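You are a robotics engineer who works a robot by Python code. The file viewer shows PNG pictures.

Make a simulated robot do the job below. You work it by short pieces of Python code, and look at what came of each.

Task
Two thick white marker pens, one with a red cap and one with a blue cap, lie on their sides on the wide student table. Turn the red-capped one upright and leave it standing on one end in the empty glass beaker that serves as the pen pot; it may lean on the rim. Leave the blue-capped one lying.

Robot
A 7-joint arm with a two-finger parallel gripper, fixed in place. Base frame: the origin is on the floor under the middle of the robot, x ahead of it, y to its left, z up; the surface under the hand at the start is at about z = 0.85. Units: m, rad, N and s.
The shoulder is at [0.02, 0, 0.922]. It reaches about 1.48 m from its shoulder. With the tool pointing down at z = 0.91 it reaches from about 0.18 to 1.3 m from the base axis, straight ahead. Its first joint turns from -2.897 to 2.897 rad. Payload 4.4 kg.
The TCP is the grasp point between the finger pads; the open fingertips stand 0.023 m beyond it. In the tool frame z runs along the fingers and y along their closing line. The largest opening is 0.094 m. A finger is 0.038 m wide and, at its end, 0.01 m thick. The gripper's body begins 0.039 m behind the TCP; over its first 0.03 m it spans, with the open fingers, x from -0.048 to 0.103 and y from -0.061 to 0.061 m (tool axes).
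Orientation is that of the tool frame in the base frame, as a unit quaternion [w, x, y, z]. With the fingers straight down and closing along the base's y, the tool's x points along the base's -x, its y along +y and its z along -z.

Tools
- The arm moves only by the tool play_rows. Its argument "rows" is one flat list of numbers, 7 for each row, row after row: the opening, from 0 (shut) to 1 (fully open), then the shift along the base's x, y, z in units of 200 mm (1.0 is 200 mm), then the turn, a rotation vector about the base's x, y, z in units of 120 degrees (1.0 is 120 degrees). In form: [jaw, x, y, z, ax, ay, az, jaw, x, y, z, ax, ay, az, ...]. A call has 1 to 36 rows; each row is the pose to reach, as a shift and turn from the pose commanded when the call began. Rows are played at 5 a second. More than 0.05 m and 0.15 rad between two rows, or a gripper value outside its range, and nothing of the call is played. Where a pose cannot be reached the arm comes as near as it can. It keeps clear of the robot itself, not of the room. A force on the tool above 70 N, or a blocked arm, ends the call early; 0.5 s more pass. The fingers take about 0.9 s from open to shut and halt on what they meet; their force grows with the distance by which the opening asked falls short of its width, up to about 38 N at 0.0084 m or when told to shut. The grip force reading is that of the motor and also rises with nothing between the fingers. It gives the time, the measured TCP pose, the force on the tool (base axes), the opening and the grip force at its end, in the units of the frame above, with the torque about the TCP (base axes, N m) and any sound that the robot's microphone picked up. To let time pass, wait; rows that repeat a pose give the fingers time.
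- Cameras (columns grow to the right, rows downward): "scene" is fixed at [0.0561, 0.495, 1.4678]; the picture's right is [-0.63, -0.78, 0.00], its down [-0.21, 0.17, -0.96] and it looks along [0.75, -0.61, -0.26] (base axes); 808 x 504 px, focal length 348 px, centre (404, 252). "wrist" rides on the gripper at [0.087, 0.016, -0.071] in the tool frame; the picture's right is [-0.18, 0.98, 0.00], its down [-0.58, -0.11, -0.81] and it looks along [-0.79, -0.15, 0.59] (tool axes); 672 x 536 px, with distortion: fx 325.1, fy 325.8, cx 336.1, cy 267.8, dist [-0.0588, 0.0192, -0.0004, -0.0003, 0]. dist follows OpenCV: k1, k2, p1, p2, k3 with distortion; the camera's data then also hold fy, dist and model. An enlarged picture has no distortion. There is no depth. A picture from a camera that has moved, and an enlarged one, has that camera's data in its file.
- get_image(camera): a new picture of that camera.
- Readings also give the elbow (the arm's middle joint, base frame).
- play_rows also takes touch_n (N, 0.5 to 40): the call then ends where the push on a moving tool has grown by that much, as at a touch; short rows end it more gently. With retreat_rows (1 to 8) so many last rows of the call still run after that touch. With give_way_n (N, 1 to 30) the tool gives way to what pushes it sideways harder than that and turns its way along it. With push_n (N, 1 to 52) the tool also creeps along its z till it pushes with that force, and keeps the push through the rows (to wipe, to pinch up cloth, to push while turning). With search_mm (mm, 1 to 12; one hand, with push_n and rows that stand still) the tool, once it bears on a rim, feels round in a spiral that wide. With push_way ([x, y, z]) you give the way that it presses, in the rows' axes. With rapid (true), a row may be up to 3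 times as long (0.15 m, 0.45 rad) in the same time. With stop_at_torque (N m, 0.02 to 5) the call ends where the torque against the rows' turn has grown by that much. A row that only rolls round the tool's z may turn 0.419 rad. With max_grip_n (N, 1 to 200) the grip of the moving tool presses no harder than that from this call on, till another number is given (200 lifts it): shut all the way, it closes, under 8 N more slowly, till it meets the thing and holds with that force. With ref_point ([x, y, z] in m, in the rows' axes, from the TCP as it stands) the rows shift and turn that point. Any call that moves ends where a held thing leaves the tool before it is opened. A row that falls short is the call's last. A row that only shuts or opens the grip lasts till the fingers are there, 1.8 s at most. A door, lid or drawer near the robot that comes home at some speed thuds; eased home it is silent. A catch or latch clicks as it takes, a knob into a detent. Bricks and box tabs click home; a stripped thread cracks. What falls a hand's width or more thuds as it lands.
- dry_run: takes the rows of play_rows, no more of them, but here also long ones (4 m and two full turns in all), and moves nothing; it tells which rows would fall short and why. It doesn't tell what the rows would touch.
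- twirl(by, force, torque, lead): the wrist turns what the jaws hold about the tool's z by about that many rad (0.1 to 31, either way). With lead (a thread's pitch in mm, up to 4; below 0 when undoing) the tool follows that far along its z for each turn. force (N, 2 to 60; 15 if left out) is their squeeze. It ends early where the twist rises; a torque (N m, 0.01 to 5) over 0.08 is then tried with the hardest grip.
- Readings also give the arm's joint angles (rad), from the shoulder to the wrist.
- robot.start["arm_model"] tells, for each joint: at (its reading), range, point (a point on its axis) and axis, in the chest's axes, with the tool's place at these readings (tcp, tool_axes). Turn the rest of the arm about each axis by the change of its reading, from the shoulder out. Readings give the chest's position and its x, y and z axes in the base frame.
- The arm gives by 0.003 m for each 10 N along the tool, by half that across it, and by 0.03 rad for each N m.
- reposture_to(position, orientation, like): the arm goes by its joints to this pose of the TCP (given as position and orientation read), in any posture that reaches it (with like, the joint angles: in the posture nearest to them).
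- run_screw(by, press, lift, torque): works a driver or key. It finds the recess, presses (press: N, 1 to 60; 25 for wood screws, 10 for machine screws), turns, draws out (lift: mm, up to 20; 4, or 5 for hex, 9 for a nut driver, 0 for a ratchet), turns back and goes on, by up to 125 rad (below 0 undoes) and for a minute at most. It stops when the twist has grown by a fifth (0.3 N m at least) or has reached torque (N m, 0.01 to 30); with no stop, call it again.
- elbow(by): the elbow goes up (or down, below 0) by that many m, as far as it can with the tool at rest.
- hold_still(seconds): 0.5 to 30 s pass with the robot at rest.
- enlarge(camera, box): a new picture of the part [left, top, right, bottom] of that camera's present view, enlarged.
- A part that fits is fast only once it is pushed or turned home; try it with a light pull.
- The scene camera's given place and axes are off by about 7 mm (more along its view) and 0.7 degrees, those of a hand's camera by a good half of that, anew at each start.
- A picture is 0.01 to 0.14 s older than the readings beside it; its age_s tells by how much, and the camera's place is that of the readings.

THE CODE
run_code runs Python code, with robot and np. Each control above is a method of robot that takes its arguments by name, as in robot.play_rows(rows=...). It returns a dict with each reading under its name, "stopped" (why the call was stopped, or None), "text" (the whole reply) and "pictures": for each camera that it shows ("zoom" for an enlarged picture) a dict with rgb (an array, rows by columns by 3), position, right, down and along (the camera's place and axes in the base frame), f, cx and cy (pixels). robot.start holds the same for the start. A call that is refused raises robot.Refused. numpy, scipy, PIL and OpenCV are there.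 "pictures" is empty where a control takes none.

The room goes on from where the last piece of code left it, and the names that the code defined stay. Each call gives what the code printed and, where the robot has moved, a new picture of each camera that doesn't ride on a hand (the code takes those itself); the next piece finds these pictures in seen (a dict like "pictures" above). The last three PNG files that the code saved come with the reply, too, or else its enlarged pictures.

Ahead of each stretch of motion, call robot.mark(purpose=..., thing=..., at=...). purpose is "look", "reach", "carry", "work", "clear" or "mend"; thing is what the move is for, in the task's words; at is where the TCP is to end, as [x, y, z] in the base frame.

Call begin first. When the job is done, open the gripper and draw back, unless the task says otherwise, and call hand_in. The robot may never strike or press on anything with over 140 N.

Request:
begin()

```text
The code runs in /workdir/runs/start0.
time_s: 0.0
position: [0.7703, 0.2316, 1.2236]
orientation: [0.0, 0.0, 1.0, 0.0]
ft_force: [-0.1, -0.1, 0.1]
wrist_torque: [-0.02, -0.02, -0.02]
opening: 0.094
finger_force: 0.1
joint angles: [-0.298, 0.103, 0.199, 1.614, 0.0, 1.223, 0.298]
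elbow: [0.1945, 0.054, 1.5689]
chest position: [-0.0011, -0.001, 0.9224]
chest axes: [[1.0, 0.0, 0.0], [0.0, 1.0, 0.0], [0.0, 0.0, 1.0]]
at 0 s; pictures: scene
```

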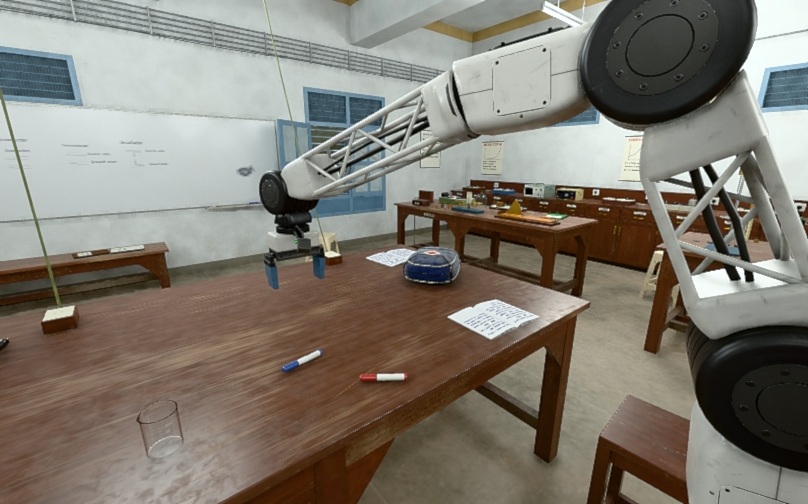

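```python
from PIL import Image
print(robot.start.keys())
print(robot.start['arm_model'])
print(robot.start['text'])
w=robot.get_image(camera='wrist')
pw=w['pictures']['wrist']
print({k:v for k,v in pw.items() if k!='rgb'})
Image.fromarray(pw['rgb']).save('w0.png')
z1=robot.enlarge(camera='scene',box=[270,320,430,420])['pictures']['zoom']
Image.fromarray(z1['rgb']).save('z1.png')
print({k:v for k,v in z1.items() if k!='rgb'}, z1['rgb'].shape)
z2=robot.enlarge(camera='scene',box=[90,380,230,470])['pictures']['zoom']
Image.fromarray(z2['rgb']).save('z2.png')
print({k:v for k,v in z2.items() if k!='rgb'}, z2['rgb'].shape)
```

```text
dict_keys(['stopped', 'text', 'time_s', 'position', 'orientation', 'ft_force', 'wrist_torque', 'opening', 'finger_force', 'joint angles', 'elbow', 'chest position', 'chest axes', 'pictures', 'arm_model'])
{'at': [-0.29863, 0.1035, 0.19967, 1.61426, 0.0, 1.224, 0.29863], 'range': [[-2.86234, 2.86234], [-1.46608, 2.05949], [-0.45379, 1.65806], [0.03491, 2.56563], [-2.86234, 2.86234], [-2.00713, 2.00713], [-3.00197, 3.00197]], 'point': [[0.02, 0.0, -0.2219], [0.02, 0.0, 0.0], [0.0534, 0.0103, 0.3362], [0.1945, 0.0537, 0.6442], [0.3898, 0.1139, 0.6224], [0.7713, 0.2313, 0.4782], [0.7713, 0.2313, 0.4082]], 'axis': [[0.0, 0.0, -1.0], [-0.2942, 0.9557, 0.0], [-0.2942, 0.9557, 0.0], [-0.2942, 0.9557, 0.0], [0.8989, 0.2767, -0.3397], [-0.2942, 0.9557, 0.0], [0.0002, 0.0, -1.0]], 'slides': [False, False, False, False, False, False, False], 'tcp': [0.7713, 0.2313, 0.3012], 'tool_axes': [[-1.0, 0.0, -0.0002], [0.0, 1.0, 0.0], [0.0002, 0.0, -1.0]]}
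time_s: 0.0
position: [0.7703, 0.2316, 1.2236]
orientation: [0.0, 0.0, 1.0, 0.0]
ft_force: [-0.1, -0.1, 0.1]
wrist_torque: [-0.02, -0.02, -0.02]
opening: 0.094
finger_force: 0.1
joint angles: [-0.298, 0.103, 0.199, 1.614, 0.0, 1.223, 0.298]
elbow: [0.1945, 0.054, 1.5689]
chest position: [-0.0011, -0.001, 0.9224]
chest axes: [[1.0, 0.0, 0.0], [0.0, 1.0, 0.0], [0.0, 0.0, 1.0]]
{'position': array([0.6849, 0.2456, 1.2956]), 'right': array([ 1.836e-01,  9.830e-01, -4.000e-04]), 'down': array([ 0.5801, -0.108 ,  0.8073]), 'along': array([ 0.7935, -0.1485, -0.5901]), 'f': 325.1, 'cx': 336.1, 'cy': 267.8, 'fy': 325.8, 'dist': array([-0.0588,  0.0192, -0.0004, -0.0003,  0.    ]), 'model': 'radial', 'age_s': 0.033}
{'position': array([0.0561, 0.495 , 1.4678]), 'right': array([-0.6308, -0.776 ,  0.    ]), 'down': array([-0.2051,  0.1667, -0.9644]), 'along': array([ 0.7484, -0.6083, -0.2644]), 'f': 1754.2, 'cx': 676.2, 'cy': -342.7, 'age_s': 0.019} (504, 808, 3)
{'position': array([0.0561, 0.495 , 1.4678]), 'right': array([-0.6308, -0.776 ,  0.    ]), 'down': array([-0.2051,  0.1667, -0.9644]), 'along': array([ 0.7484, -0.6083, -0.2644]), 'f': 1949.2, 'cx': 1770.4, 'cy': -716.8, 'age_s': 0.019} (504, 808, 3)
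at 0 s; pictures: w0.png, z1.png, z2.png
```

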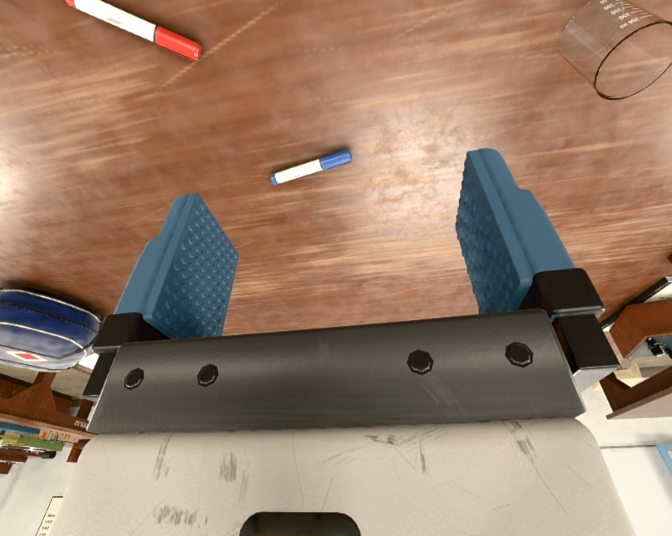

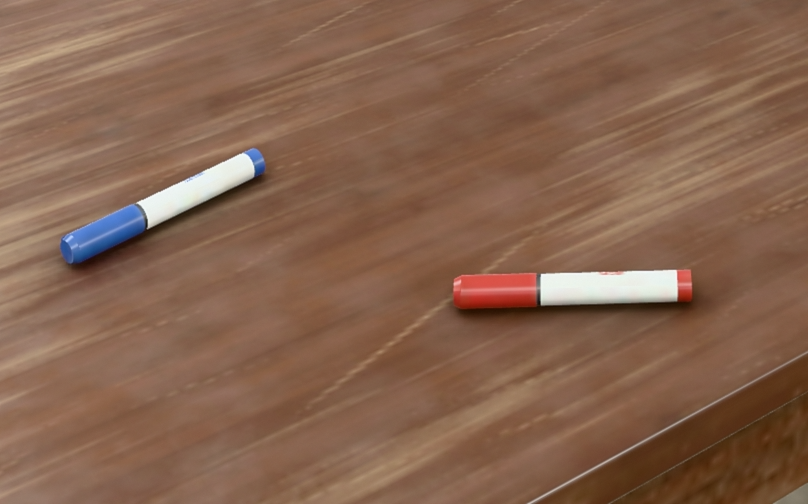

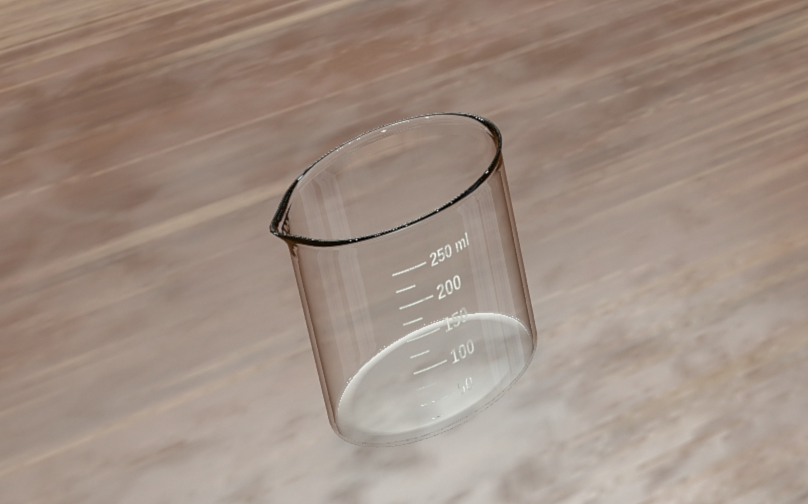

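```python
import cv2
from scipy.spatial.transform import Rotation as Rot
def ray(p,u,v):
    if 'dist' in p and p.get('dist') is not None:
        K=np.array([[p['f'],0,p['cx']],[0,p.get('fy',p['f']),p['cy']],[0,0,1.]])
        x,y=cv2.undistortPoints(np.array([[[u,v]]],float),K,np.array(p['dist']))[0,0]
    else:
        x=(u-p['cx'])/p['f'];y=(v-p['cy'])/p.get('fy',p['f'])
    d=np.array(p['along'])+x*np.array(p['right'])+y*np.array(p['down'])
    return np.array(p['position']),d/np.linalg.norm(d)
def onz(p,u,v,z):
    o,d=ray(p,u,v);return o+d*(z-o[2])/d[2]
def tri(*rs):
    A=sum(np.eye(3)-np.outer(d,d) for o,d in rs);b=sum((np.eye(3)-np.outer(d,d))@o for o,d in rs)
    x=np.linalg.solve(A,b);return x,[np.linalg.norm(np.cross(x-o,d)) for o,d in rs]
def proj(p,X):
    X=np.atleast_2d(X)-p['position']
    c=np.stack([X@p['right'],X@p['down'],X@p['along']],1)
    K=np.array([[p['f'],0,p['cx']],[0,p.get('fy',p['f']),p['cy']],[0,0,1.]])
    return cv2.projectPoints(c,np.zeros(3),np.zeros(3),K,np.array(p.get('dist',np.zeros(5)),float))[0][:,0]
np.set_printoptions(precision=4,suppress=True)
print('red cap end',tri(ray(z1,454,292),ray(pw,199,51)))
print('red band',tri(ray(z1,539,289),ray(pw,156,34)))
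print('blue cap end',tri(ray(z1,66,250),ray(pw,351,156)))
print('blue tail',tri(ray(z1,261,160),ray(pw,272,179)))
print('blue band',tri(ray(z1,142,216),ray(pw,321,164)))
wz1=robot.enlarge(camera='wrist',box=[50,0,220,100])['pictures']['zoom']
wz2=robot.enlarge(camera='wrist',box=[532,0,672,112])['pictures']['zoom']
wz3=robot.enlarge(camera='wrist',box=[250,120,370,215])['pictures']['zoom']
for n,p in (('a',wz1),('b',wz2),('c',wz3)):
    Image.fromarray(p['rgb']).save(n+'.png');print({k:v for k,v in p.items() if k!='rgb'}, p['rgb'].shape)
```

```text
red cap end (array([0.8053, 0.051 , 0.8582]), [np.float64(0.002615868591086445), np.float64(0.002615868591086295)])
red band (array([0.7792, 0.01  , 0.8564]), [np.float64(0.001961494301808076), np.float64(0.0019614943018081655)])
blue cap end (array([0.9829, 0.2087, 0.8613]), [np.float64(0.004614699894090184), np.float64(0.004614699894090084)])
blue tail (array([1.0095, 0.0709, 0.8538]), [np.float64(0.0038633936536436515), np.float64(0.0038633936536438323)])
blue band (array([0.9907, 0.1593, 0.8592]), [np.float64(0.004631080948349469), np.float64(0.0046310809483495)])
{'position': array([0.6849, 0.2456, 1.2956]), 'right': array([ 0.1836,  0.983 , -0.0004]), 'down': array([ 0.5801, -0.108 ,  0.8073]), 'along': array([ 0.7935, -0.1485, -0.5901]), 'f': 1209.8, 'cx': 1112.6, 'cy': 1053.0, 'age_s': 0.033} (538, 672, 3)
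{'position': array([0.6849, 0.2456, 1.2956]), 'right': array([ 0.1836,  0.983 , -0.0004]), 'down': array([ 0.5801, -0.108 ,  0.8073]), 'along': array([ 0.7935, -0.1485, -0.5901]), 'f': 1456.5, 'cx': -904.5, 'cy': 1253.5, 'age_s': 0.033} (538, 672, 3)
{'position': array([0.6849, 0.2456, 1.2956]), 'right': array([ 0.1836,  0.983 , -0.0004]), 'down': array([ 0.5801, -0.108 ,  0.8073]), 'along': array([ 0.7935, -0.1485, -0.5901]), 'f': 1795.1, 'cx': 482.1, 'cy': 827.7, 'age_s': 0.033} (538, 672, 3)
at 0 s; pictures: a.png, b.png, c.png
```

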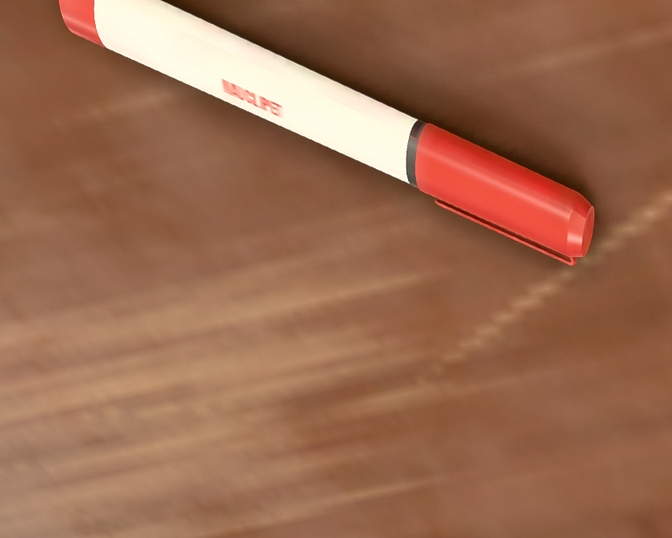

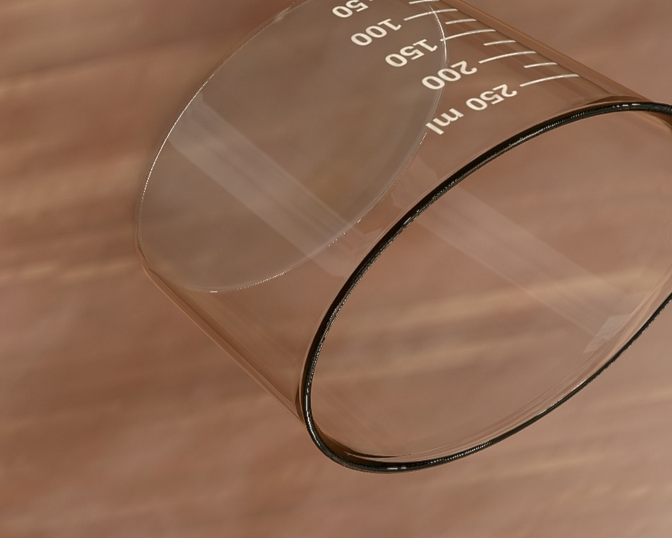

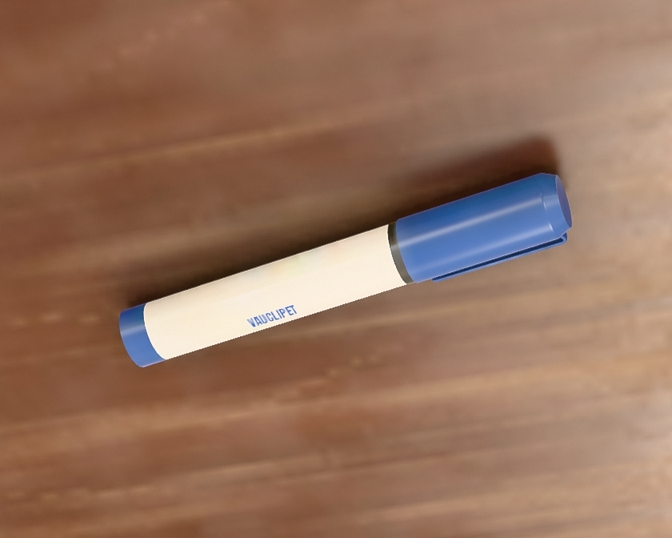

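```python
from scipy.optimize import least_squares
for z in (0.855,0.86):
    print(z,'scene',onz(z1,454,292,z),onz(z1,692,286,z),onz(z1,539,289,z))
    print(z,'wrist',onz(wz1,588,232,z),onz(wz1,66,7,z),onz(wz1,416,153,z))
rim_s=[(300,178),(330,152),(370,131),(410,118),(450,113),(485,121),(500,145),(492,170),(460,197),(420,220),(380,234),(340,243),(310,243)]
rim_w=[(640,106),(600,108),(550,124),(500,149),(450,183),(400,226),(350,287),(318,345),(305,400),(320,443),(350,463),(390,469),(450,459),(500,440),(550,409),(600,371),(650,322)]
bot_s=[(337,412),(350,380),(380,352),(420,329),(470,315),(510,316),(531,340),(520,370),(480,405),(430,432),(380,443),(350,437)]
bot_w=[(300,3),(250,40),(200,90),(160,150),(140,210),(150,265),(180,286),(215,291),(270,278),(330,246),(380,196),(420,140),(443,70),(440,25)]
def circ(P):
    P=np.array(P)[:,:2]
    r=least_squares(lambda q:np.linalg.norm(P-q[:2],axis=1)-q[2],[*P.mean(0),.03]);return r.x,np.abs(r.fun).max()
for z in (0.92,0.93,0.94,0.95,0.96):
    print(z,circ([onz(z2,*p,z) for p in rim_s]),circ([onz(wz2,*p,z) for p in rim_w]))
for z in (0.84,0.85,0.86):
    print(z,circ([onz(z2,*p,z) for p in bot_s]),circ([onz(wz2,*p,z) for p in bot_w]))
```

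```text
0.855 scene [0.8095 0.0457 0.855 ] [ 0.7283 -0.0631  0.855 ] [0.7813 0.0065 0.855 ]
0.855 wrist [0.8089 0.0514 0.855 ] [ 0.7304 -0.0642  0.855 ] [0.7797 0.0109 0.855 ]
0.86 scene [0.8034 0.0494 0.86  ] [ 0.7229 -0.0585  0.86  ] [0.7754 0.0105 0.86  ]
0.86 wrist [0.8075 0.0536 0.86  ] [ 0.7299 -0.0607  0.86  ] [0.7787 0.0135 0.86  ]
0.92 (array([0.9102, 0.5078, 0.0367]), np.float64(0.001093515425340752)) (array([0.884 , 0.5385, 0.0376]), np.float64(0.0005383021574368874))
0.93 (array([0.8946, 0.5075, 0.036 ]), np.float64(0.0010735534787594883)) (array([0.8787, 0.5307, 0.0366]), np.float64(0.0005239703645308902))
0.94 (array([0.8791, 0.5073, 0.0354]), np.float64(0.0010535915322106154)) (array([0.8734, 0.5229, 0.0356]), np.float64(0.0005096385714938798))
0.95 (array([0.8635, 0.5071, 0.0347]), np.float64(0.001033629585665774)) (array([0.8681, 0.5151, 0.0346]), np.float64(0.0004953067785478729))
0.96 (array([0.8479, 0.5068, 0.034 ]), np.float64(0.001013667638984042)) (array([0.8628, 0.5073, 0.0336]), np.float64(0.0004809749855389997))
0.84 (array([0.8877, 0.508 , 0.0321]), np.float64(0.0010527175785368346)) (array([0.8759, 0.5251, 0.0331]), np.float64(0.0009179207059669126))
0.85 (array([0.8744, 0.5078, 0.0316]), np.float64(0.0010359492197984446)) (array([0.8717, 0.519 , 0.0324]), np.float64(0.0008977731926659363))
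0.86 (array([0.8612, 0.5076, 0.0311]), np.float64(0.0010191808610208707)) (array([0.8675, 0.5128, 0.0317]), np.float64(0.0008776256793157841))
at 0 s; pictures: none, as the robot has not moved
```

```python
def Rq(q): return Rot.from_quat([q[1],q[2],q[3],q[0]])
P0=np.array(robot.start['position']);R0=Rq(robot.start['orientation'])
def ony(p,u,v,y):
    o,d=ray(p,u,v);o=R0.inv().apply(o-P0);d=R0.inv().apply(d);return o+d*(y-o[1])/d[1]
for uv in [(195,194),(238,255),(222,335),(143,313)]: print(uv,ony(pw,*uv,-0.047))
for uv in [(468,152),(456,228),(478,312),(520,285)]: print(uv,ony(pw,*uv,0.047))
f1=robot.enlarge(camera='wrist',box=[80,170,290,350])['pictures']['zoom']
f2=robot.enlarge(camera='wrist',box=[410,135,640,325])['pictures']['zoom']
f3=robot.enlarge(camera='scene',box=[220,195,380,300])['pictures']['zoom']
for n,p in (('a',f1),('b',f2),('c',f3)):
    Image.fromarray(p['rgb']).save(n+'.png')
```

```text
(195, 194) [ 0.0218 -0.047   0.0131]
(238, 255) [-0.0132 -0.047   0.0137]
(222, 335) [-0.0144 -0.047  -0.0224]
(143, 313) [ 0.024  -0.047  -0.0338]
(468, 152) [0.0118 0.047  0.0264]
(456, 228) [-0.0277  0.047   0.0267]
(478, 312) [-0.0308  0.047  -0.0136]
(520, 285) [ 0.0109  0.047  -0.0282]
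at 0 s; pictures: a.png, b.png, c.png
```

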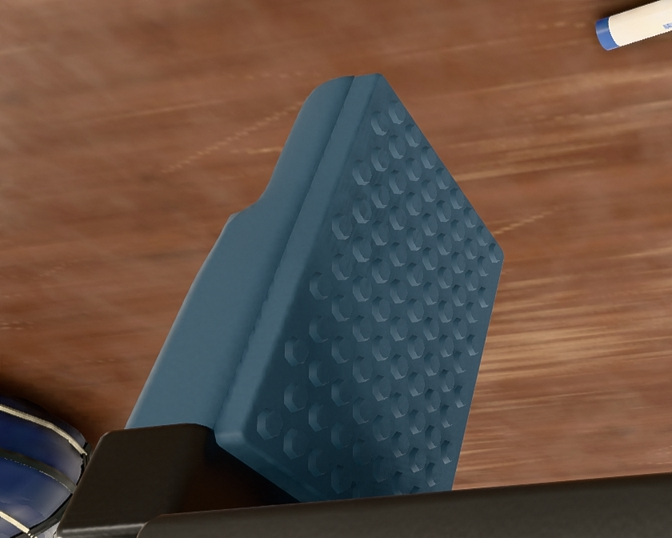

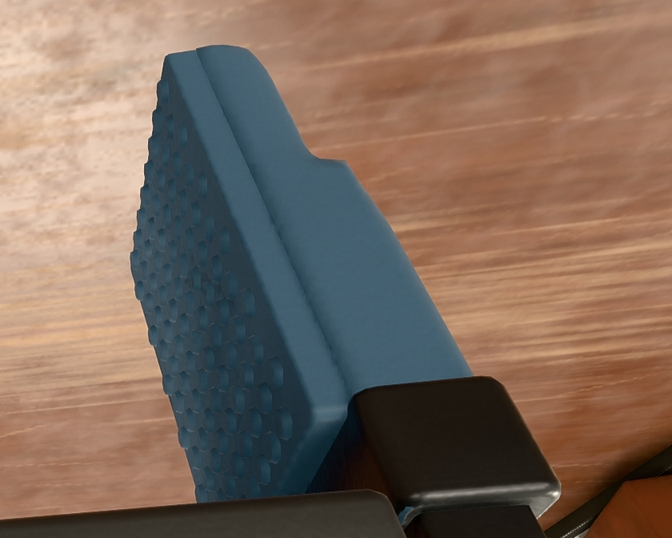

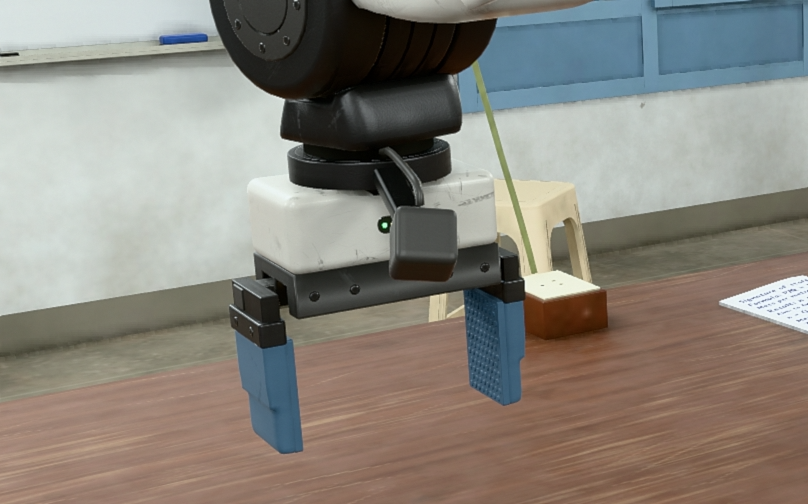

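```python
def corr(p,c,Rt=None):
    q=dict(p); t=np.array(c[:3]); r=np.array(c[3:6])
    if Rt is not None: t=Rt.apply(t); r=Rt.apply(r)
    D=Rot.from_rotvec(r); q['position']=np.array(p['position'])+t
    for k in ('right','down','along'): q[k]=D.apply(p[k])
    return q
def ang(p,uv,X):
    o,d=ray(p,*uv); v=X-o; v=v/np.linalg.norm(v); return np.cross(v,d)
T0=lambda x:P0+R0.apply(x)
pts={'rc':[('s',z1,(454,292),None),('w',wz1,(588,232),R0)],
     'rb':[('s',z1,(539,289.5),None),('w',wz1,(419,154),R0)],
     'bc':[('s',z1,(67,251),None),('w',wz3,(563,203),R0)],
     'bb':[('s',z1,(140,217),None),('w',wz3,(403,253),R0)],
     'bt':[('s',z1,(259,161),None),('w',wz3,(131,339),R0)]}
init={'rc':[.806,.052,.86],'rb':[.779,.01,.86],'bc':[.983,.209,.86],'bb':[.99,.159,.86],'bt':[1.01,.07,.86]}
def solve(extra=None):
    names=list(pts)
    def res(x):
        cs,cw=x[:6],x[6:12]; bx,by,br,bz,br2,zt,zb,hw=x[12:20]
        r=[cs[:3]/.006,cs[3:]/.009,cw[:3]/.0035,cw[3:]/.005,[(zt-.85)/.005,(hw-.018)/.001]]
        for i,n in enumerate(names):
            X=x[20+3*i:23+3*i]
            for k,p,uv,Rt in pts[n]: r.append(ang(corr(p,cs if k=='s' else cw,Rt),uv,X)/.0015)
            r.append([(X[2]-zt-.0095)/.001])
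        a,b,c=corr(f1,cw,R0),corr(f2,cw,R0),corr(f3,cs)
        for p,uv,X in [(a,(381,74),(hw,-.047,.0225)),(a,(504,256),(-hw,-.047,.0225)),(a,(243,447),(hw,-.047,zb)),(b,(165,55),(hw,.047,.0225)),(b,(132,262),(-hw,.047,.0225)),(b,(311,420),(hw,.047,zb))]:
            r.append(ang(p,uv,T0(X))/.007)
        for uv,X in [((302,452),(.019,.047,.023)),((470,386),(-.019,-.047,.023)),((503,405),(.019,-.047,.023))]:
            r.append(ang(c,uv,T0(X))/.002)
        for p,L,z,rr,s in [(corr(z2,cs),rim_s,bz,br,.0015),(corr(wz2,cw,R0),rim_w,bz,br,.0015),(corr(z2,cs),bot_s,zt+.003,br2,.003),(corr(wz2,cw,R0),bot_w,zt+.003,br2,.003)]:
            r.append([(np.linalg.norm(onz(p,*uv,z)[:2]-[bx,by])-rr)/s for uv in L])
        if extra: r+=extra(x)
        return np.concatenate(r)
    x0=np.concatenate([np.zeros(12),[.87,.515,.035,.945,.032,.85,-.03,.018]]+[init[n] for n in names])
    s=least_squares(res,x0,x_scale=.001)
    sd=np.sqrt(np.diag(np.linalg.inv(s.jac.T@s.jac)))
    print('cost',s.cost,'\nscene',s.x[:6],'\nwrist',s.x[6:12],'\nbeaker',s.x[12:20],sd[12:20])
    out={n:s.x[20+3*i:23+3*i] for i,n in enumerate(names)}
    print(out)
    return s.x,out
X,PT=solve()
cs,cw=X[:6],X[6:12]
tail=onz(corr(z1,cs),692,286,X[17]+.009);tail2=onz(corr(wz1,cw,R0),70,5,X[17]+.009)
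print(tail,tail2,np.linalg.norm(tail-PT['rc']))
a=PT['rc']-(tail+tail2)/2;a[2]=0;a/=np.linalg.norm(a);print(a,np.degrees(np.arctan2(a[1],a[0])))
Z=np.array([0,0,1.])
def frame(zt,xt): return Rot.from_matrix(np.stack([xt,np.cross(zt,xt),zt],1))
t=np.radians(30)
Rg=frame(-np.cos(t)*Z-np.sin(t)*a,-np.cos(t)*a+np.sin(t)*Z)
def row(j,P,R,Pa,Ra): return [j,*((P-Pa)/.2),*((R*Ra.inv()).as_rotvec()/np.radians(120))]
G=PT['rc']-.02*a;G[2]=.881
h=a
Rf=frame(np.cos(t)*h-np.sin(t)*Z,-np.cos(t)*Z-np.sin(t)*h)
B=np.array([X[12],X[13],0])-.0214*h
rows=row(.5,G+.08*Z,Rg,P0,R0)+row(.5,G,Rg,P0,R0)+row(.2,G+.08*Z,Rg,P0,R0)+row(.2,B+1.1*Z,Rf,P0,R0)+row(.2,B+.97*Z,Rf,P0,R0)
print(robot.dry_run(rows=rows)['text'])
```

```text
cost 4.6365371447563035 
scene [-0.0002  0.0058 -0.0003 -0.0016 -0.0004  0.0074] 
wrist [ 0.0004  0.0026  0.0034 -0.003   0.0016  0.    ] 
beaker [ 0.8669  0.5182  0.0347  0.9477  0.0316  0.8524 -0.0284  0.0179] [0.0025 0.0022 0.0004 0.0025 0.0006 0.0031 0.0009 0.0005]
{'rc': array([0.8047, 0.0603, 0.862 ]), 'rb': array([0.7767, 0.0216, 0.862 ]), 'bc': array([0.9798, 0.2167, 0.862 ]), 'bb': array([0.9873, 0.1699, 0.8619]), 'bt': array([1.0016, 0.0846, 0.8618])}
[ 0.7263 -0.0482  0.8614] [ 0.7281 -0.0512  0.8614] 0.13394945540706898
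[0.576  0.8175 0.    ] 54.832157762163064
every row is in reach
at 0 s; pictures: scene
```

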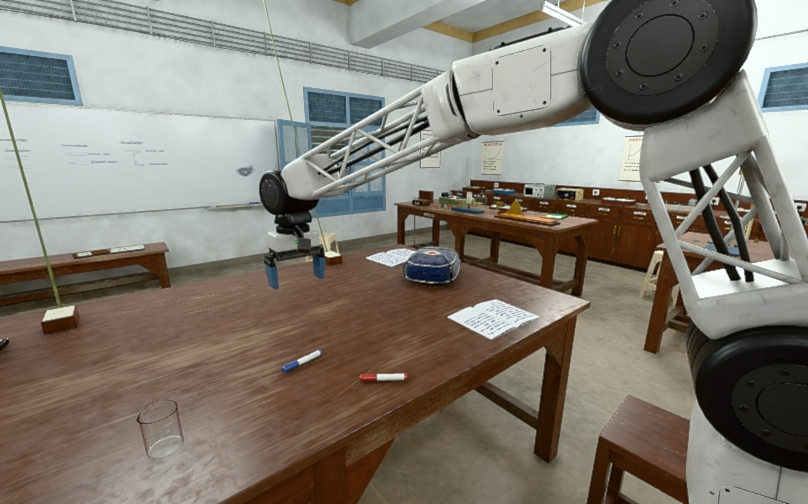

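```python
cmdP,cmdR,cmdJ=P0.copy(),R0,1.0
def short(r): print({k:r[k] for k in ('stopped','time_s','position','orientation','ft_force','wrist_torque','opening','finger_force','joint angles')}); print(r['text'].split('chest axes')[-1][60:])
def path_rows(fn,n):
    rows=[]
    for i in range(1,n+1):
        u=i/n; s=u*u*(3-2*u); j,P,R=fn(s); rows+=row(j,P,R,cmdP,cmdR)
    A=np.vstack([np.zeros(7),np.array(rows).reshape(-1,7)])
    print('max step',np.linalg.norm(np.diff(A[:,1:4],axis=0),axis=1).max()*.2,np.linalg.norm(np.diff(A[:,4:],axis=0),axis=1).max()*2.094)
    return [float(v) for v in rows]
def play(fn,n,**kw):
    global cmdP,cmdR,cmdJ
    r=robot.play_rows(rows=path_rows(fn,n),**kw)
    cmdJ,cmdP,cmdR=fn(1.0)
    if r['stopped']: cmdP=np.array(r['position'])
    short(r); return r
def bez(Ps,s):
    Ps=[np.array(p,float) for p in Ps]
    while len(Ps)>1: Ps=[(1-s)*p+s*q for p,q in zip(Ps,Ps[1:])]
    return Ps[0]
def slerp(Ra,Rb,s): return Rot.from_rotvec((Rb*Ra.inv()).as_rotvec()*s)*Ra
pre=G+.055*Z
robot.mark(purpose='reach',thing='red-capped marker pen',at=[float(v) for v in G])
r=play(lambda s:(1-.45*s,bez([P0,pre+.1*Z,pre],s),slerp(R0,Rg,s)),16)
w=robot.get_image(camera='wrist');p1=w['pictures']['wrist']
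P1=np.array(r['position']);R1=Rq(r['orientation'])
Image.fromarray(p1['rgb']).save('a.png')
print(proj(corr(p1,cw,R1),np.array([PT['rc'],PT['rb'],tail])))
s1=robot.enlarge(camera='scene',box=[310,310,430,400])['pictures']['zoom']
Image.fromarray(s1['rgb']).save('b.png')
print(w['text'])
```

```text
max step 0.03606819687515762 0.10080142057644127
{'stopped': None, 'time_s': 3.8, 'position': [0.7962, 0.0429, 0.935], 'orientation': [-0.23, -0.445, 0.857, -0.118], 'ft_force': [-0.2, 0.2, -0.5], 'wrist_torque': [-0.03, -0.02, -0.01], 'opening': 0.051, 'finger_force': 0.0, 'joint angles': [-0.14, 0.309, 0.349, 1.67, -0.396, 1.218, -0.602]}

[[353.7955 242.947 ]
 [341.8789 156.0111]
 [312.8059 -50.8874]]
taken
at 4 s; pictures: scene, a.png, b.png
```

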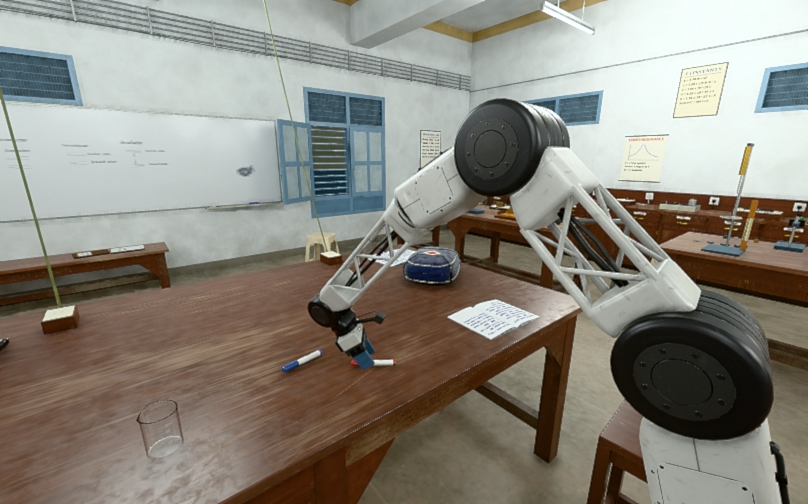

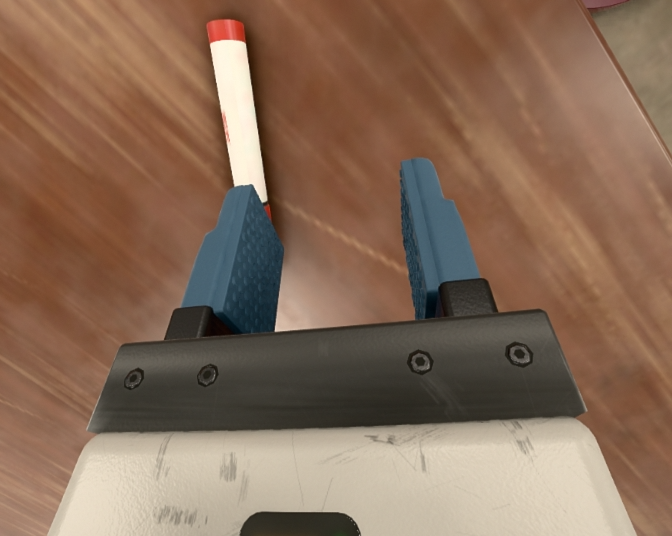

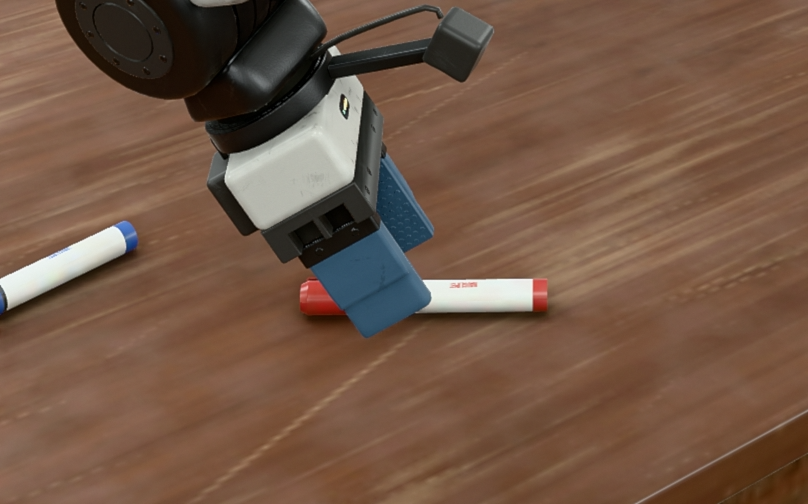

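```python
zc=X[17]+.0095
print('scene',onz(corr(s1,cs),300,298,zc),onz(corr(s1,cs),548,295,zc))
print('wrist',onz(corr(p1,cw,R1),226,27,zc),onz(corr(p1,cw,R1),253,206,zc))
s2=robot.enlarge(camera='scene',box=[310,310,430,400])['pictures']['zoom']
w=robot.get_image(camera='wrist');p2=w['pictures']['wrist']
wz4=robot.enlarge(camera='wrist',box=[100,0,400,250])['pictures']['zoom']
print(np.abs(s2['rgb'].astype(int)-s1['rgb']).mean(),np.abs(p2['rgb'].astype(int)-p1['rgb']).mean())
s3=robot.enlarge(camera='scene',box=[270,320,430,420])['pictures']['zoom']
s4=robot.enlarge(camera='scene',box=[90,380,230,470])['pictures']['zoom']
Image.fromarray(wz4['rgb']).save('a.png');Image.fromarray(s3['rgb']).save('b.png');Image.fromarray(s4['rgb']).save('c.png')
```

```text
scene [0.884  0.042  0.8619] [ 0.8021 -0.0651  0.8619]
wrist [ 0.7751 -0.0581  0.8619] [0.8312 0.0059 0.8619]
1.0188205576510032 18.384234889540394
at 4 s; pictures: a.png, b.png, c.png
```

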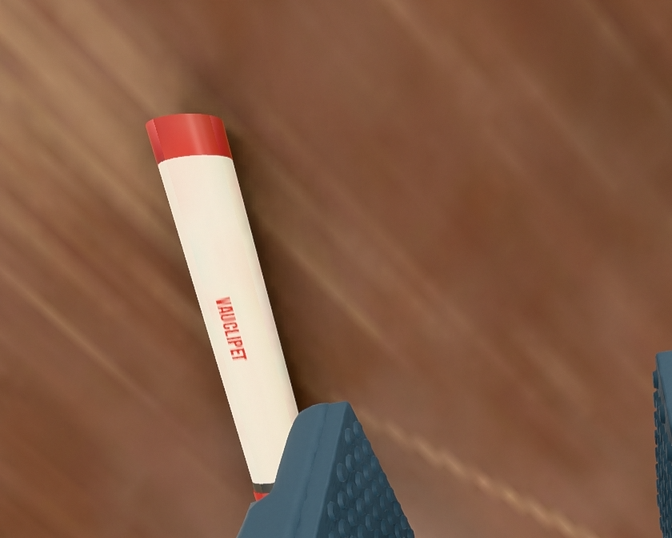

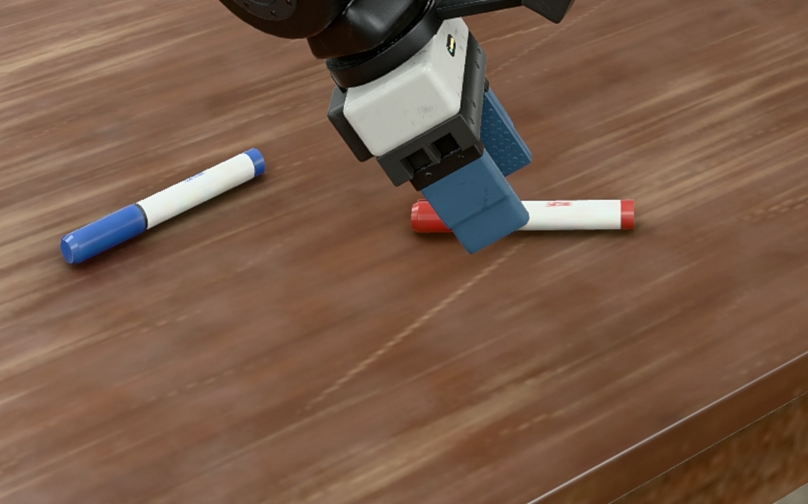

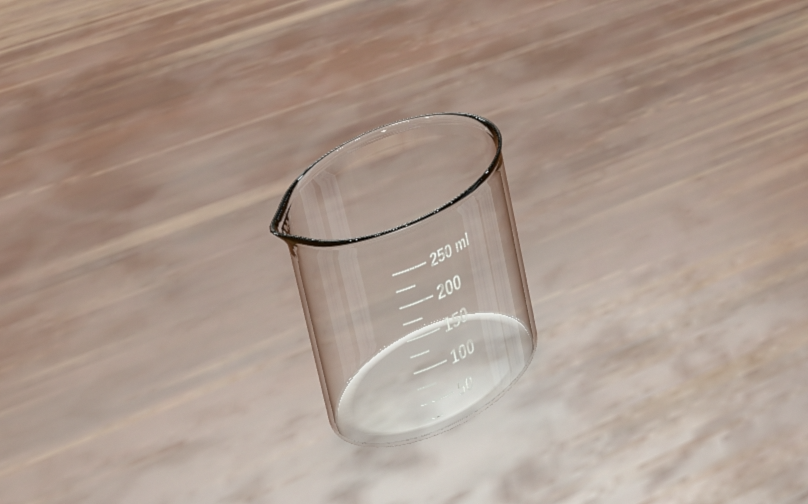

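```python
import time
time.sleep(1.0)
w=robot.get_image(camera='wrist');p3=w['pictures']['wrist']
wz5=robot.enlarge(camera='wrist',box=[100,0,400,250])['pictures']['zoom']
s5=robot.enlarge(camera='scene',box=[310,310,430,400])['pictures']['zoom']
def reds(p):
    im=p['rgb'].astype(int);m=((im[...,0]>150)&(im[...,0]>2.2*im[...,1])&(im[...,0]>2.2*im[...,2])).astype(np.uint8)
    n,l,st,c=cv2.connectedComponentsWithStats(m);return [(c[i].round(1).tolist(),st[i].tolist()) for i in range(1,n) if st[i,4]>30]
for n,p in (('p1',p1),('p2',p2),('p3',p3),('wz4',wz4),('wz5',wz5),('s1',s1),('s2',s2),('s5',s5)): print(n,p['age_s'],reds(p))
print('wrist',onz(corr(wz5,cw,R1),187,124,zc),onz(corr(wz5,cw,R1),195,163,zc))
Image.fromarray(p3['rgb']).save('a.png');Image.fromarray(wz5['rgb']).save('b.png');Image.fromarray(s5['rgb']).save('c.png')
```

```text
p1 0.029 [([218.0, 30.2], [208, 19, 22, 23, 373]), ([237.5, 30.1], [231, 20, 14, 21, 215])]
p2 0.045 [([190.3, 59.8], [184, 51, 14, 18, 199]), ([170.7, 61.1], [162, 52, 20, 20, 301])]
p3 0.045 [([189.8, 59.7], [183, 51, 15, 18, 198]), ([171.0, 61.2], [162, 52, 21, 20, 310])]
wz4 0.045 [([170.7, 137.1], [147, 115, 50, 48, 1652]), ([211.8, 135.1], [195, 115, 36, 41, 1029]), ([258.5, 495.3], [255, 492, 9, 8, 44])]
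wz5 0.045 [([170.8, 137.2], [147, 115, 50, 48, 1649]), ([211.9, 135.2], [195, 115, 36, 41, 1023]), ([258.5, 495.3], [255, 492, 9, 8, 45])]
s1 0.02 [([539.0, 284.5], [534, 280, 12, 11, 115]), ([317.1, 294.7], [301, 282, 32, 25, 428]), ([539.8, 300.5], [534, 298, 13, 6, 69])]
s2 0.031 [([316.7, 293.6], [301, 281, 31, 24, 400]), ([538.7, 284.0], [534, 280, 12, 10, 100]), ([539.8, 300.0], [534, 297, 13, 7, 80])]
s5 0.031 [([316.9, 293.5], [301, 281, 31, 24, 390]), ([538.7, 283.9], [534, 280, 12, 10, 99]), ([539.7, 300.0], [534, 297, 13, 7, 81])]
wrist [ 0.8008 -0.0684  0.8619] [ 0.806  -0.0627  0.8619]
at 4 s; pictures: a.png, b.png, c.png
```

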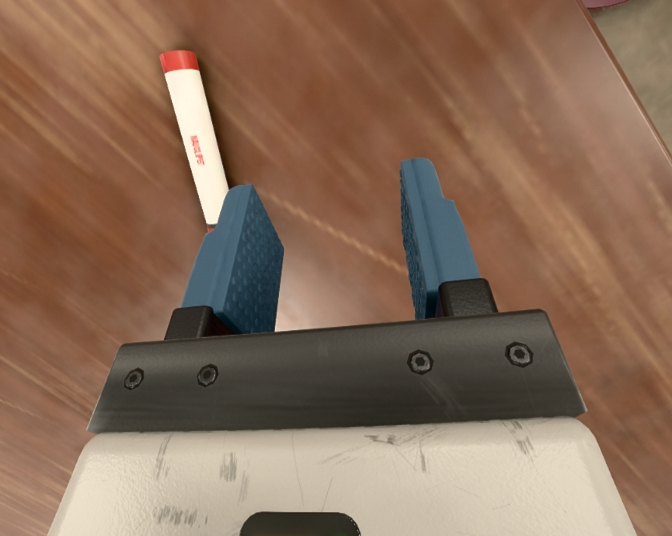

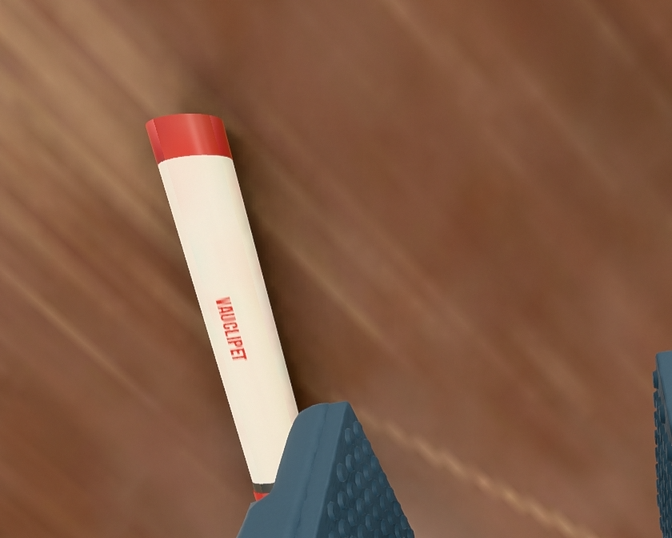

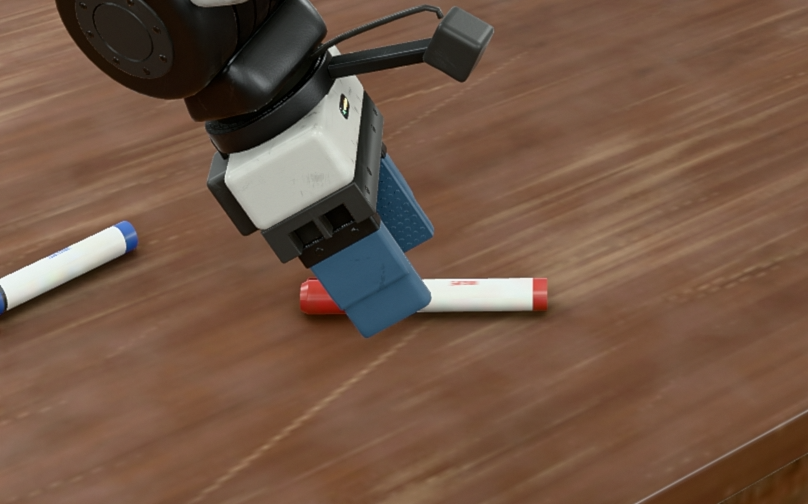

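```python
pts['nt']=[('s',s5,(547.5,294),None),('w',wz5,(186.5,121.5),R1)];init['nt']=[.801,-.067,.86]
pts['np']=[('s',s5,(533,294),None),('w',wz5,(195,161.5),R1)];init['np']=[.806,-.062,.86]
X,PT=solve();cs,cw=X[:6],X[6:12];zc=X[17]+.0095
capE=onz(corr(s5,cs),301,297,zc+.0005);tailE=onz(corr(s5,cs),547.5,294,zc-.0005)
print(capE,tailE,np.linalg.norm(capE-tailE),np.degrees(np.arctan2(*(capE-tailE)[1::-1])))
q=corr(wz5,cw,R1)
# silhouette planes of the barrel
def plane(p,u1,u2):
    o,d1=ray(p,*u1);_,d2=ray(p,*u2);n=np.cross(d1,d2);return n/np.linalg.norm(n)
n1=plane(q,(158,165),(253,484));n2=plane(q,(232,158),(297,411))
d=np.cross(n1,n2);d/=np.linalg.norm(d);print('dir',d,np.degrees(np.arctan2(d[1],d[0])))
nm=n1+n2;dd=np.cross(nm,Z);print(np.degrees(np.arctan2(dd[1],dd[0])))
dist=np.linalg.norm(np.cross(PT['np']-q['position'],dd/np.linalg.norm(dd)));print('diam',2*dist*np.sin(np.arccos(n1@n2)/2))
def ortho(p,z,x0=.72,x1=.92,y0=-.02,y1=.16,st=.0005):
    xs,ys=np.meshgrid(np.arange(x0,x1,st),np.arange(y0,y1,st))
    uv=proj(p,np.stack([xs.ravel(),ys.ravel(),np.full(xs.size,z)],1)).reshape(*xs.shape,2).astype(np.float32)
    return cv2.remap(p['rgb'],uv[...,0],uv[...,1],cv2.INTER_LINEAR)
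def hp(im):
    f=im.astype(np.float32);m=((f[...,0]>f[...,2]+25)&(f[...,0]<2.1*f[...,1])&(f[...,0]<235)&(f[...,0]>90)).astype(np.uint8)
    m=cv2.erode(m,np.ones((25,25),np.uint8));g=f[...,1]
    return cv2.GaussianBlur(g,(0,0),1.5)-cv2.GaussianBlur(g,(0,0),5),m>0
for z in np.arange(.842,.862,.002):
    A,ma=hp(ortho(corr(pw,cw,R0),z));Bq,mb=hp(ortho(corr(p3,cw,R1),z))
    best=[]
    for dx in range(-8,9):
        for dy in range(-8,9):
            B2=np.roll(Bq,(dy,dx),(0,1));m=ma&np.roll(mb,(dy,dx),(0,1))
            best.append((np.corrcoef(A[m],B2[m])[0,1],dx*.5,dy*.5))
    print(round(z,3),max(best))
```

```text
cost 6.981214358567824 
scene [-0.0012  0.0096  0.0013 -0.004   0.0015  0.0037] 
wrist [0.0001 0.0029 0.0032 0.     0.0031 0.0013] 
beaker [ 0.8672  0.5176  0.0347  0.9464  0.0317  0.8508 -0.0286  0.0179] [0.0023 0.0022 0.0004 0.0023 0.0006 0.0029 0.0009 0.0005]
{'rc': array([0.8047, 0.0581, 0.8604]), 'rb': array([0.7765, 0.0191, 0.8604]), 'bc': array([0.9803, 0.2151, 0.8603]), 'bb': array([0.9879, 0.168 , 0.8603]), 'bt': array([1.0023, 0.0823, 0.8602]), 'nt': array([ 0.8013, -0.0697,  0.8605]), 'np': array([ 0.8066, -0.0638,  0.8604])}
[0.8837 0.0386 0.8608] [ 0.8034 -0.0693  0.8598] 0.13458869799596201 53.3443253619971
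dir [ 0.6133  0.7894 -0.0255] 52.15422233269449
-127.10160789264258
diam 0.016519296854191144
0.842 (np.float64(0.866937554586163), 1.5, -3.5)
0.844 (np.float64(0.8875732225875582), 1.5, -2.5)
0.846 (np.float64(0.9055240326179033), 1.5, -1.0)
0.848 (np.float64(0.9171927747644576), 1.5, 0.0)
0.85 (np.float64(0.9145617062287326), 1.5, 1.0)
0.852 (np.float64(0.9071480940919564), 1.5, 2.5)
0.854 (np.float64(0.8951368873150305), 1.5, 3.5)
0.856 (np.float64(0.8636358948668439), 1.5, 4.0)
0.858 (np.float64(0.7772990365867382), 1.5, 4.0)
0.86 (np.float64(0.6818579151883568), 2.0, 4.0)
0.862 (np.float64(0.5971121209761258), 2.5, 4.0)
at 4 s; pictures: none, as the robot has not moved
```

```python
print(p1['position'],p3['position'],cmdP,P1)
th=np.radians(53.0);a=np.array([np.cos(th),np.sin(th),0])
Rg=frame(-np.cos(t)*Z-np.sin(t)*a,-np.cos(t)*a+np.sin(t)*Z)
G=np.array([.8833,.0378,.8805])-.019*a
robot.mark(purpose='reach',thing='red-capped marker pen',at=[float(v) for v in G])
A_,RA=cmdP.copy(),cmdR
r=play(lambda s:(.55,bez([A_,G+.055*Z,G+.025*Z],s),slerp(RA,Rg,s)),7)
P2=np.array(r['position']);R2=Rq(r['orientation'])
p4=robot.get_image(camera='wrist')['pictures']['wrist']
wz6=robot.enlarge(camera='wrist',box=[200,90,480,330])['pictures']['zoom']
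s6=robot.enlarge(camera='scene',box=[310,310,430,400])['pictures']['zoom']
print(cmdP,P2)
Image.fromarray(p4['rgb']).save('a.png');Image.fromarray(wz6['rgb']).save('b.png');Image.fromarray(s6['rgb']).save('c.png')
```

```text
[0.7604 0.0196 1.0401] [0.7603 0.0196 1.0402] [0.7932 0.044  0.936 ] [0.7962 0.0429 0.935 ]
max step 0.02270929714817728 0.006804356167147043
{'stopped': None, 'time_s': 6.2, 'position': [0.8716, 0.0241, 0.9053], 'orientation': [-0.232, -0.432, 0.864, -0.115], 'ft_force': [0.9, 0.4, -0.3], 'wrist_torque': [0.01, 0.01, 0.01], 'opening': 0.051, 'finger_force': 0.0, 'joint angles': [-0.103, 0.435, 0.332, 1.534, -0.4, 1.241, -0.618]}

[0.8719 0.0226 0.9055] [0.8716 0.0241 0.9053]
at 6 s; pictures: scene, a.png, b.png, c.png
```

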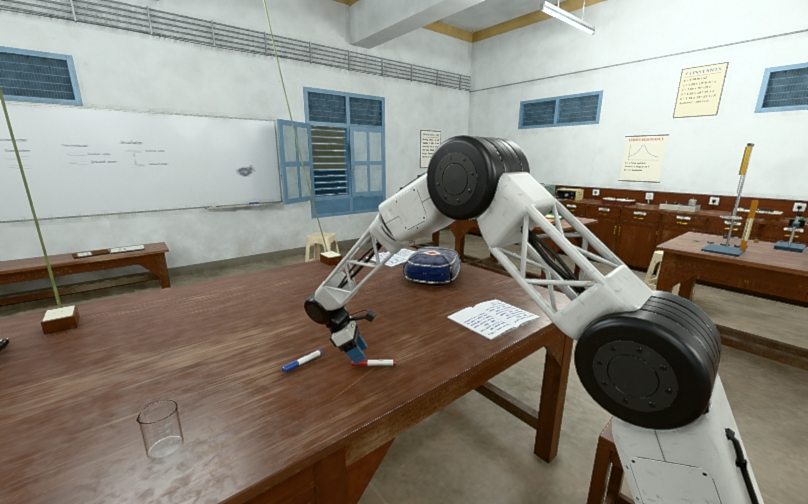

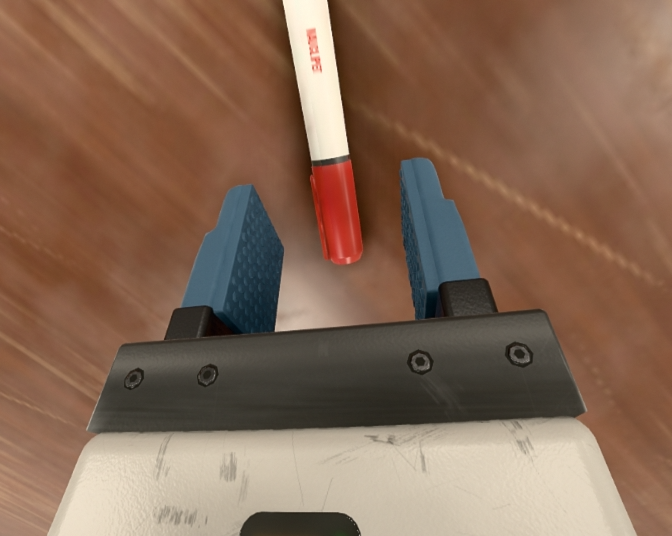

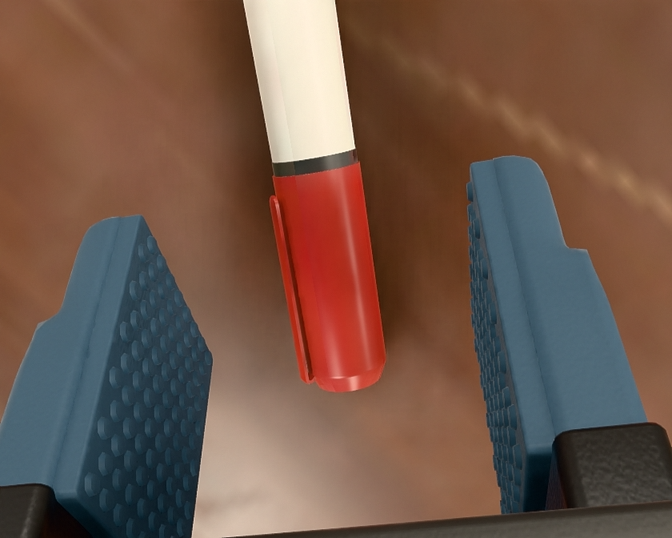

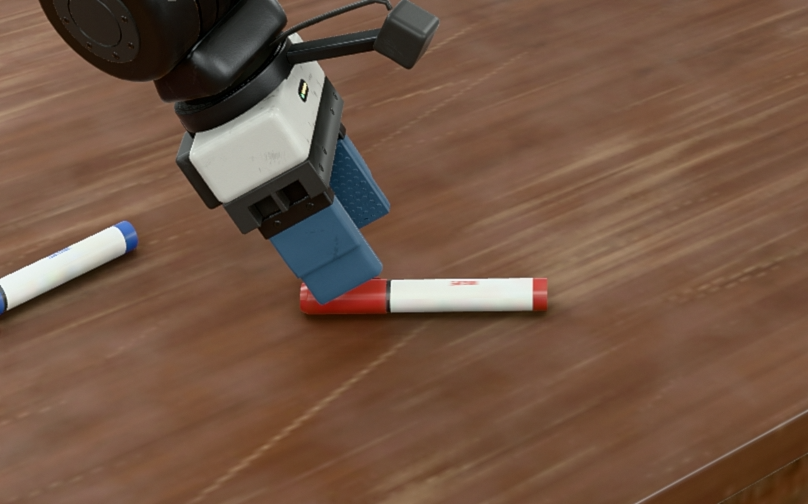

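```python
q=corr(wz6,cw,R2);nrm=np.array([a[1],-a[0],0])
for uv in [(317,171),(348,378)]:
    Xp=onz(q,*uv,.859);print(Xp,(Xp-P2)@a,(Xp-P2)@nrm,(Xp-cmdP)@nrm)
Xp=onz(corr(p4,cw,R2),305.5,0,.859);print(Xp,(Xp-P2)@a,(Xp-P2)@nrm)
print(tri(ray(q,317,171),ray(corr(s6,cs),386,296)))
print('cap dia',np.linalg.norm(onz(q,273,178,.859)-onz(q,360,163,.859)))
print([P2+R2.apply([-.019,y,.023]) for y in (-.03,.03)], (R2*Rg.inv()).as_rotvec())
```

```text
[ 0.8555 -0.0003  0.859 ] -0.02919073816902288 0.0018166491755840831 0.0007174795252138567
[0.8833 0.036  0.859 ] 0.016547898826086965 0.0022030345126390505 0.001103864862268824
[ 0.8181 -0.0499  0.859 ] -0.09129088809374133 0.0017649873546207854
(array([0.8559, 0.0005, 0.8601]), [np.float64(0.000990591984685013), np.float64(0.0009905919846849795)])
cap dia 0.0180875996174442
[array([0.8985, 0.0101, 0.8758]), array([0.8505, 0.0461, 0.8759])] [0.0009 0.0015 0.0018]
at 6 s; pictures: none, as the robot has not moved
```

```python
G=G+.0012*nrm-.0005*a;G[2]=.8803
robot.mark(purpose='reach',thing='red-capped marker pen',at=[float(v) for v in G])
A_=cmdP.copy()
r=play(lambda s:(.55-.17*s,bez([A_,G],s),Rg),6,touch_n=4,max_grip_n=25)
if not r['stopped'] and abs(r['ft_force'][2])<2.5:
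    r=robot.play_rows(rows=[0,0,0,0,0,0,0],max_grip_n=25);cmdJ=0;short(r)
P3=np.array(r['position']);R3=Rq(r['orientation'])
p5=robot.get_image(camera='wrist')['pictures']['wrist']
s7=robot.enlarge(camera='scene',box=[310,310,430,400])['pictures']['zoom']
Image.fromarray(p5['rgb']).save('a.png');Image.fromarray(s7['rgb']).save('b.png')
```

```text
max step 0.006074733760473043 5.593259760597654e-17
{'stopped': None, 'time_s': 7.9, 'position': [0.8729, 0.0212, 0.8802], 'orientation': [-0.233, -0.43, 0.865, -0.116], 'ft_force': [-0.8, -0.6, -0.2], 'wrist_torque': [-0.01, 0.01, -0.03], 'opening': 0.0369, 'finger_force': 0.0, 'joint angles': [-0.101, 0.456, 0.344, 1.529, -0.401, 1.216, -0.604]}

{'stopped': None, 'time_s': 9.2, 'position': [0.8729, 0.0213, 0.8802], 'orientation': [-0.232, -0.43, 0.865, -0.115], 'ft_force': [0.3, 0.9, -1.0], 'wrist_torque': [0.02, -0.01, 0.01], 'opening': 0.0181, 'finger_force': 22.1, 'joint angles': [-0.101, 0.456, 0.344, 1.529, -0.401, 1.216, -0.604]}
at 9 s; pictures: scene, a.png, b.png
```

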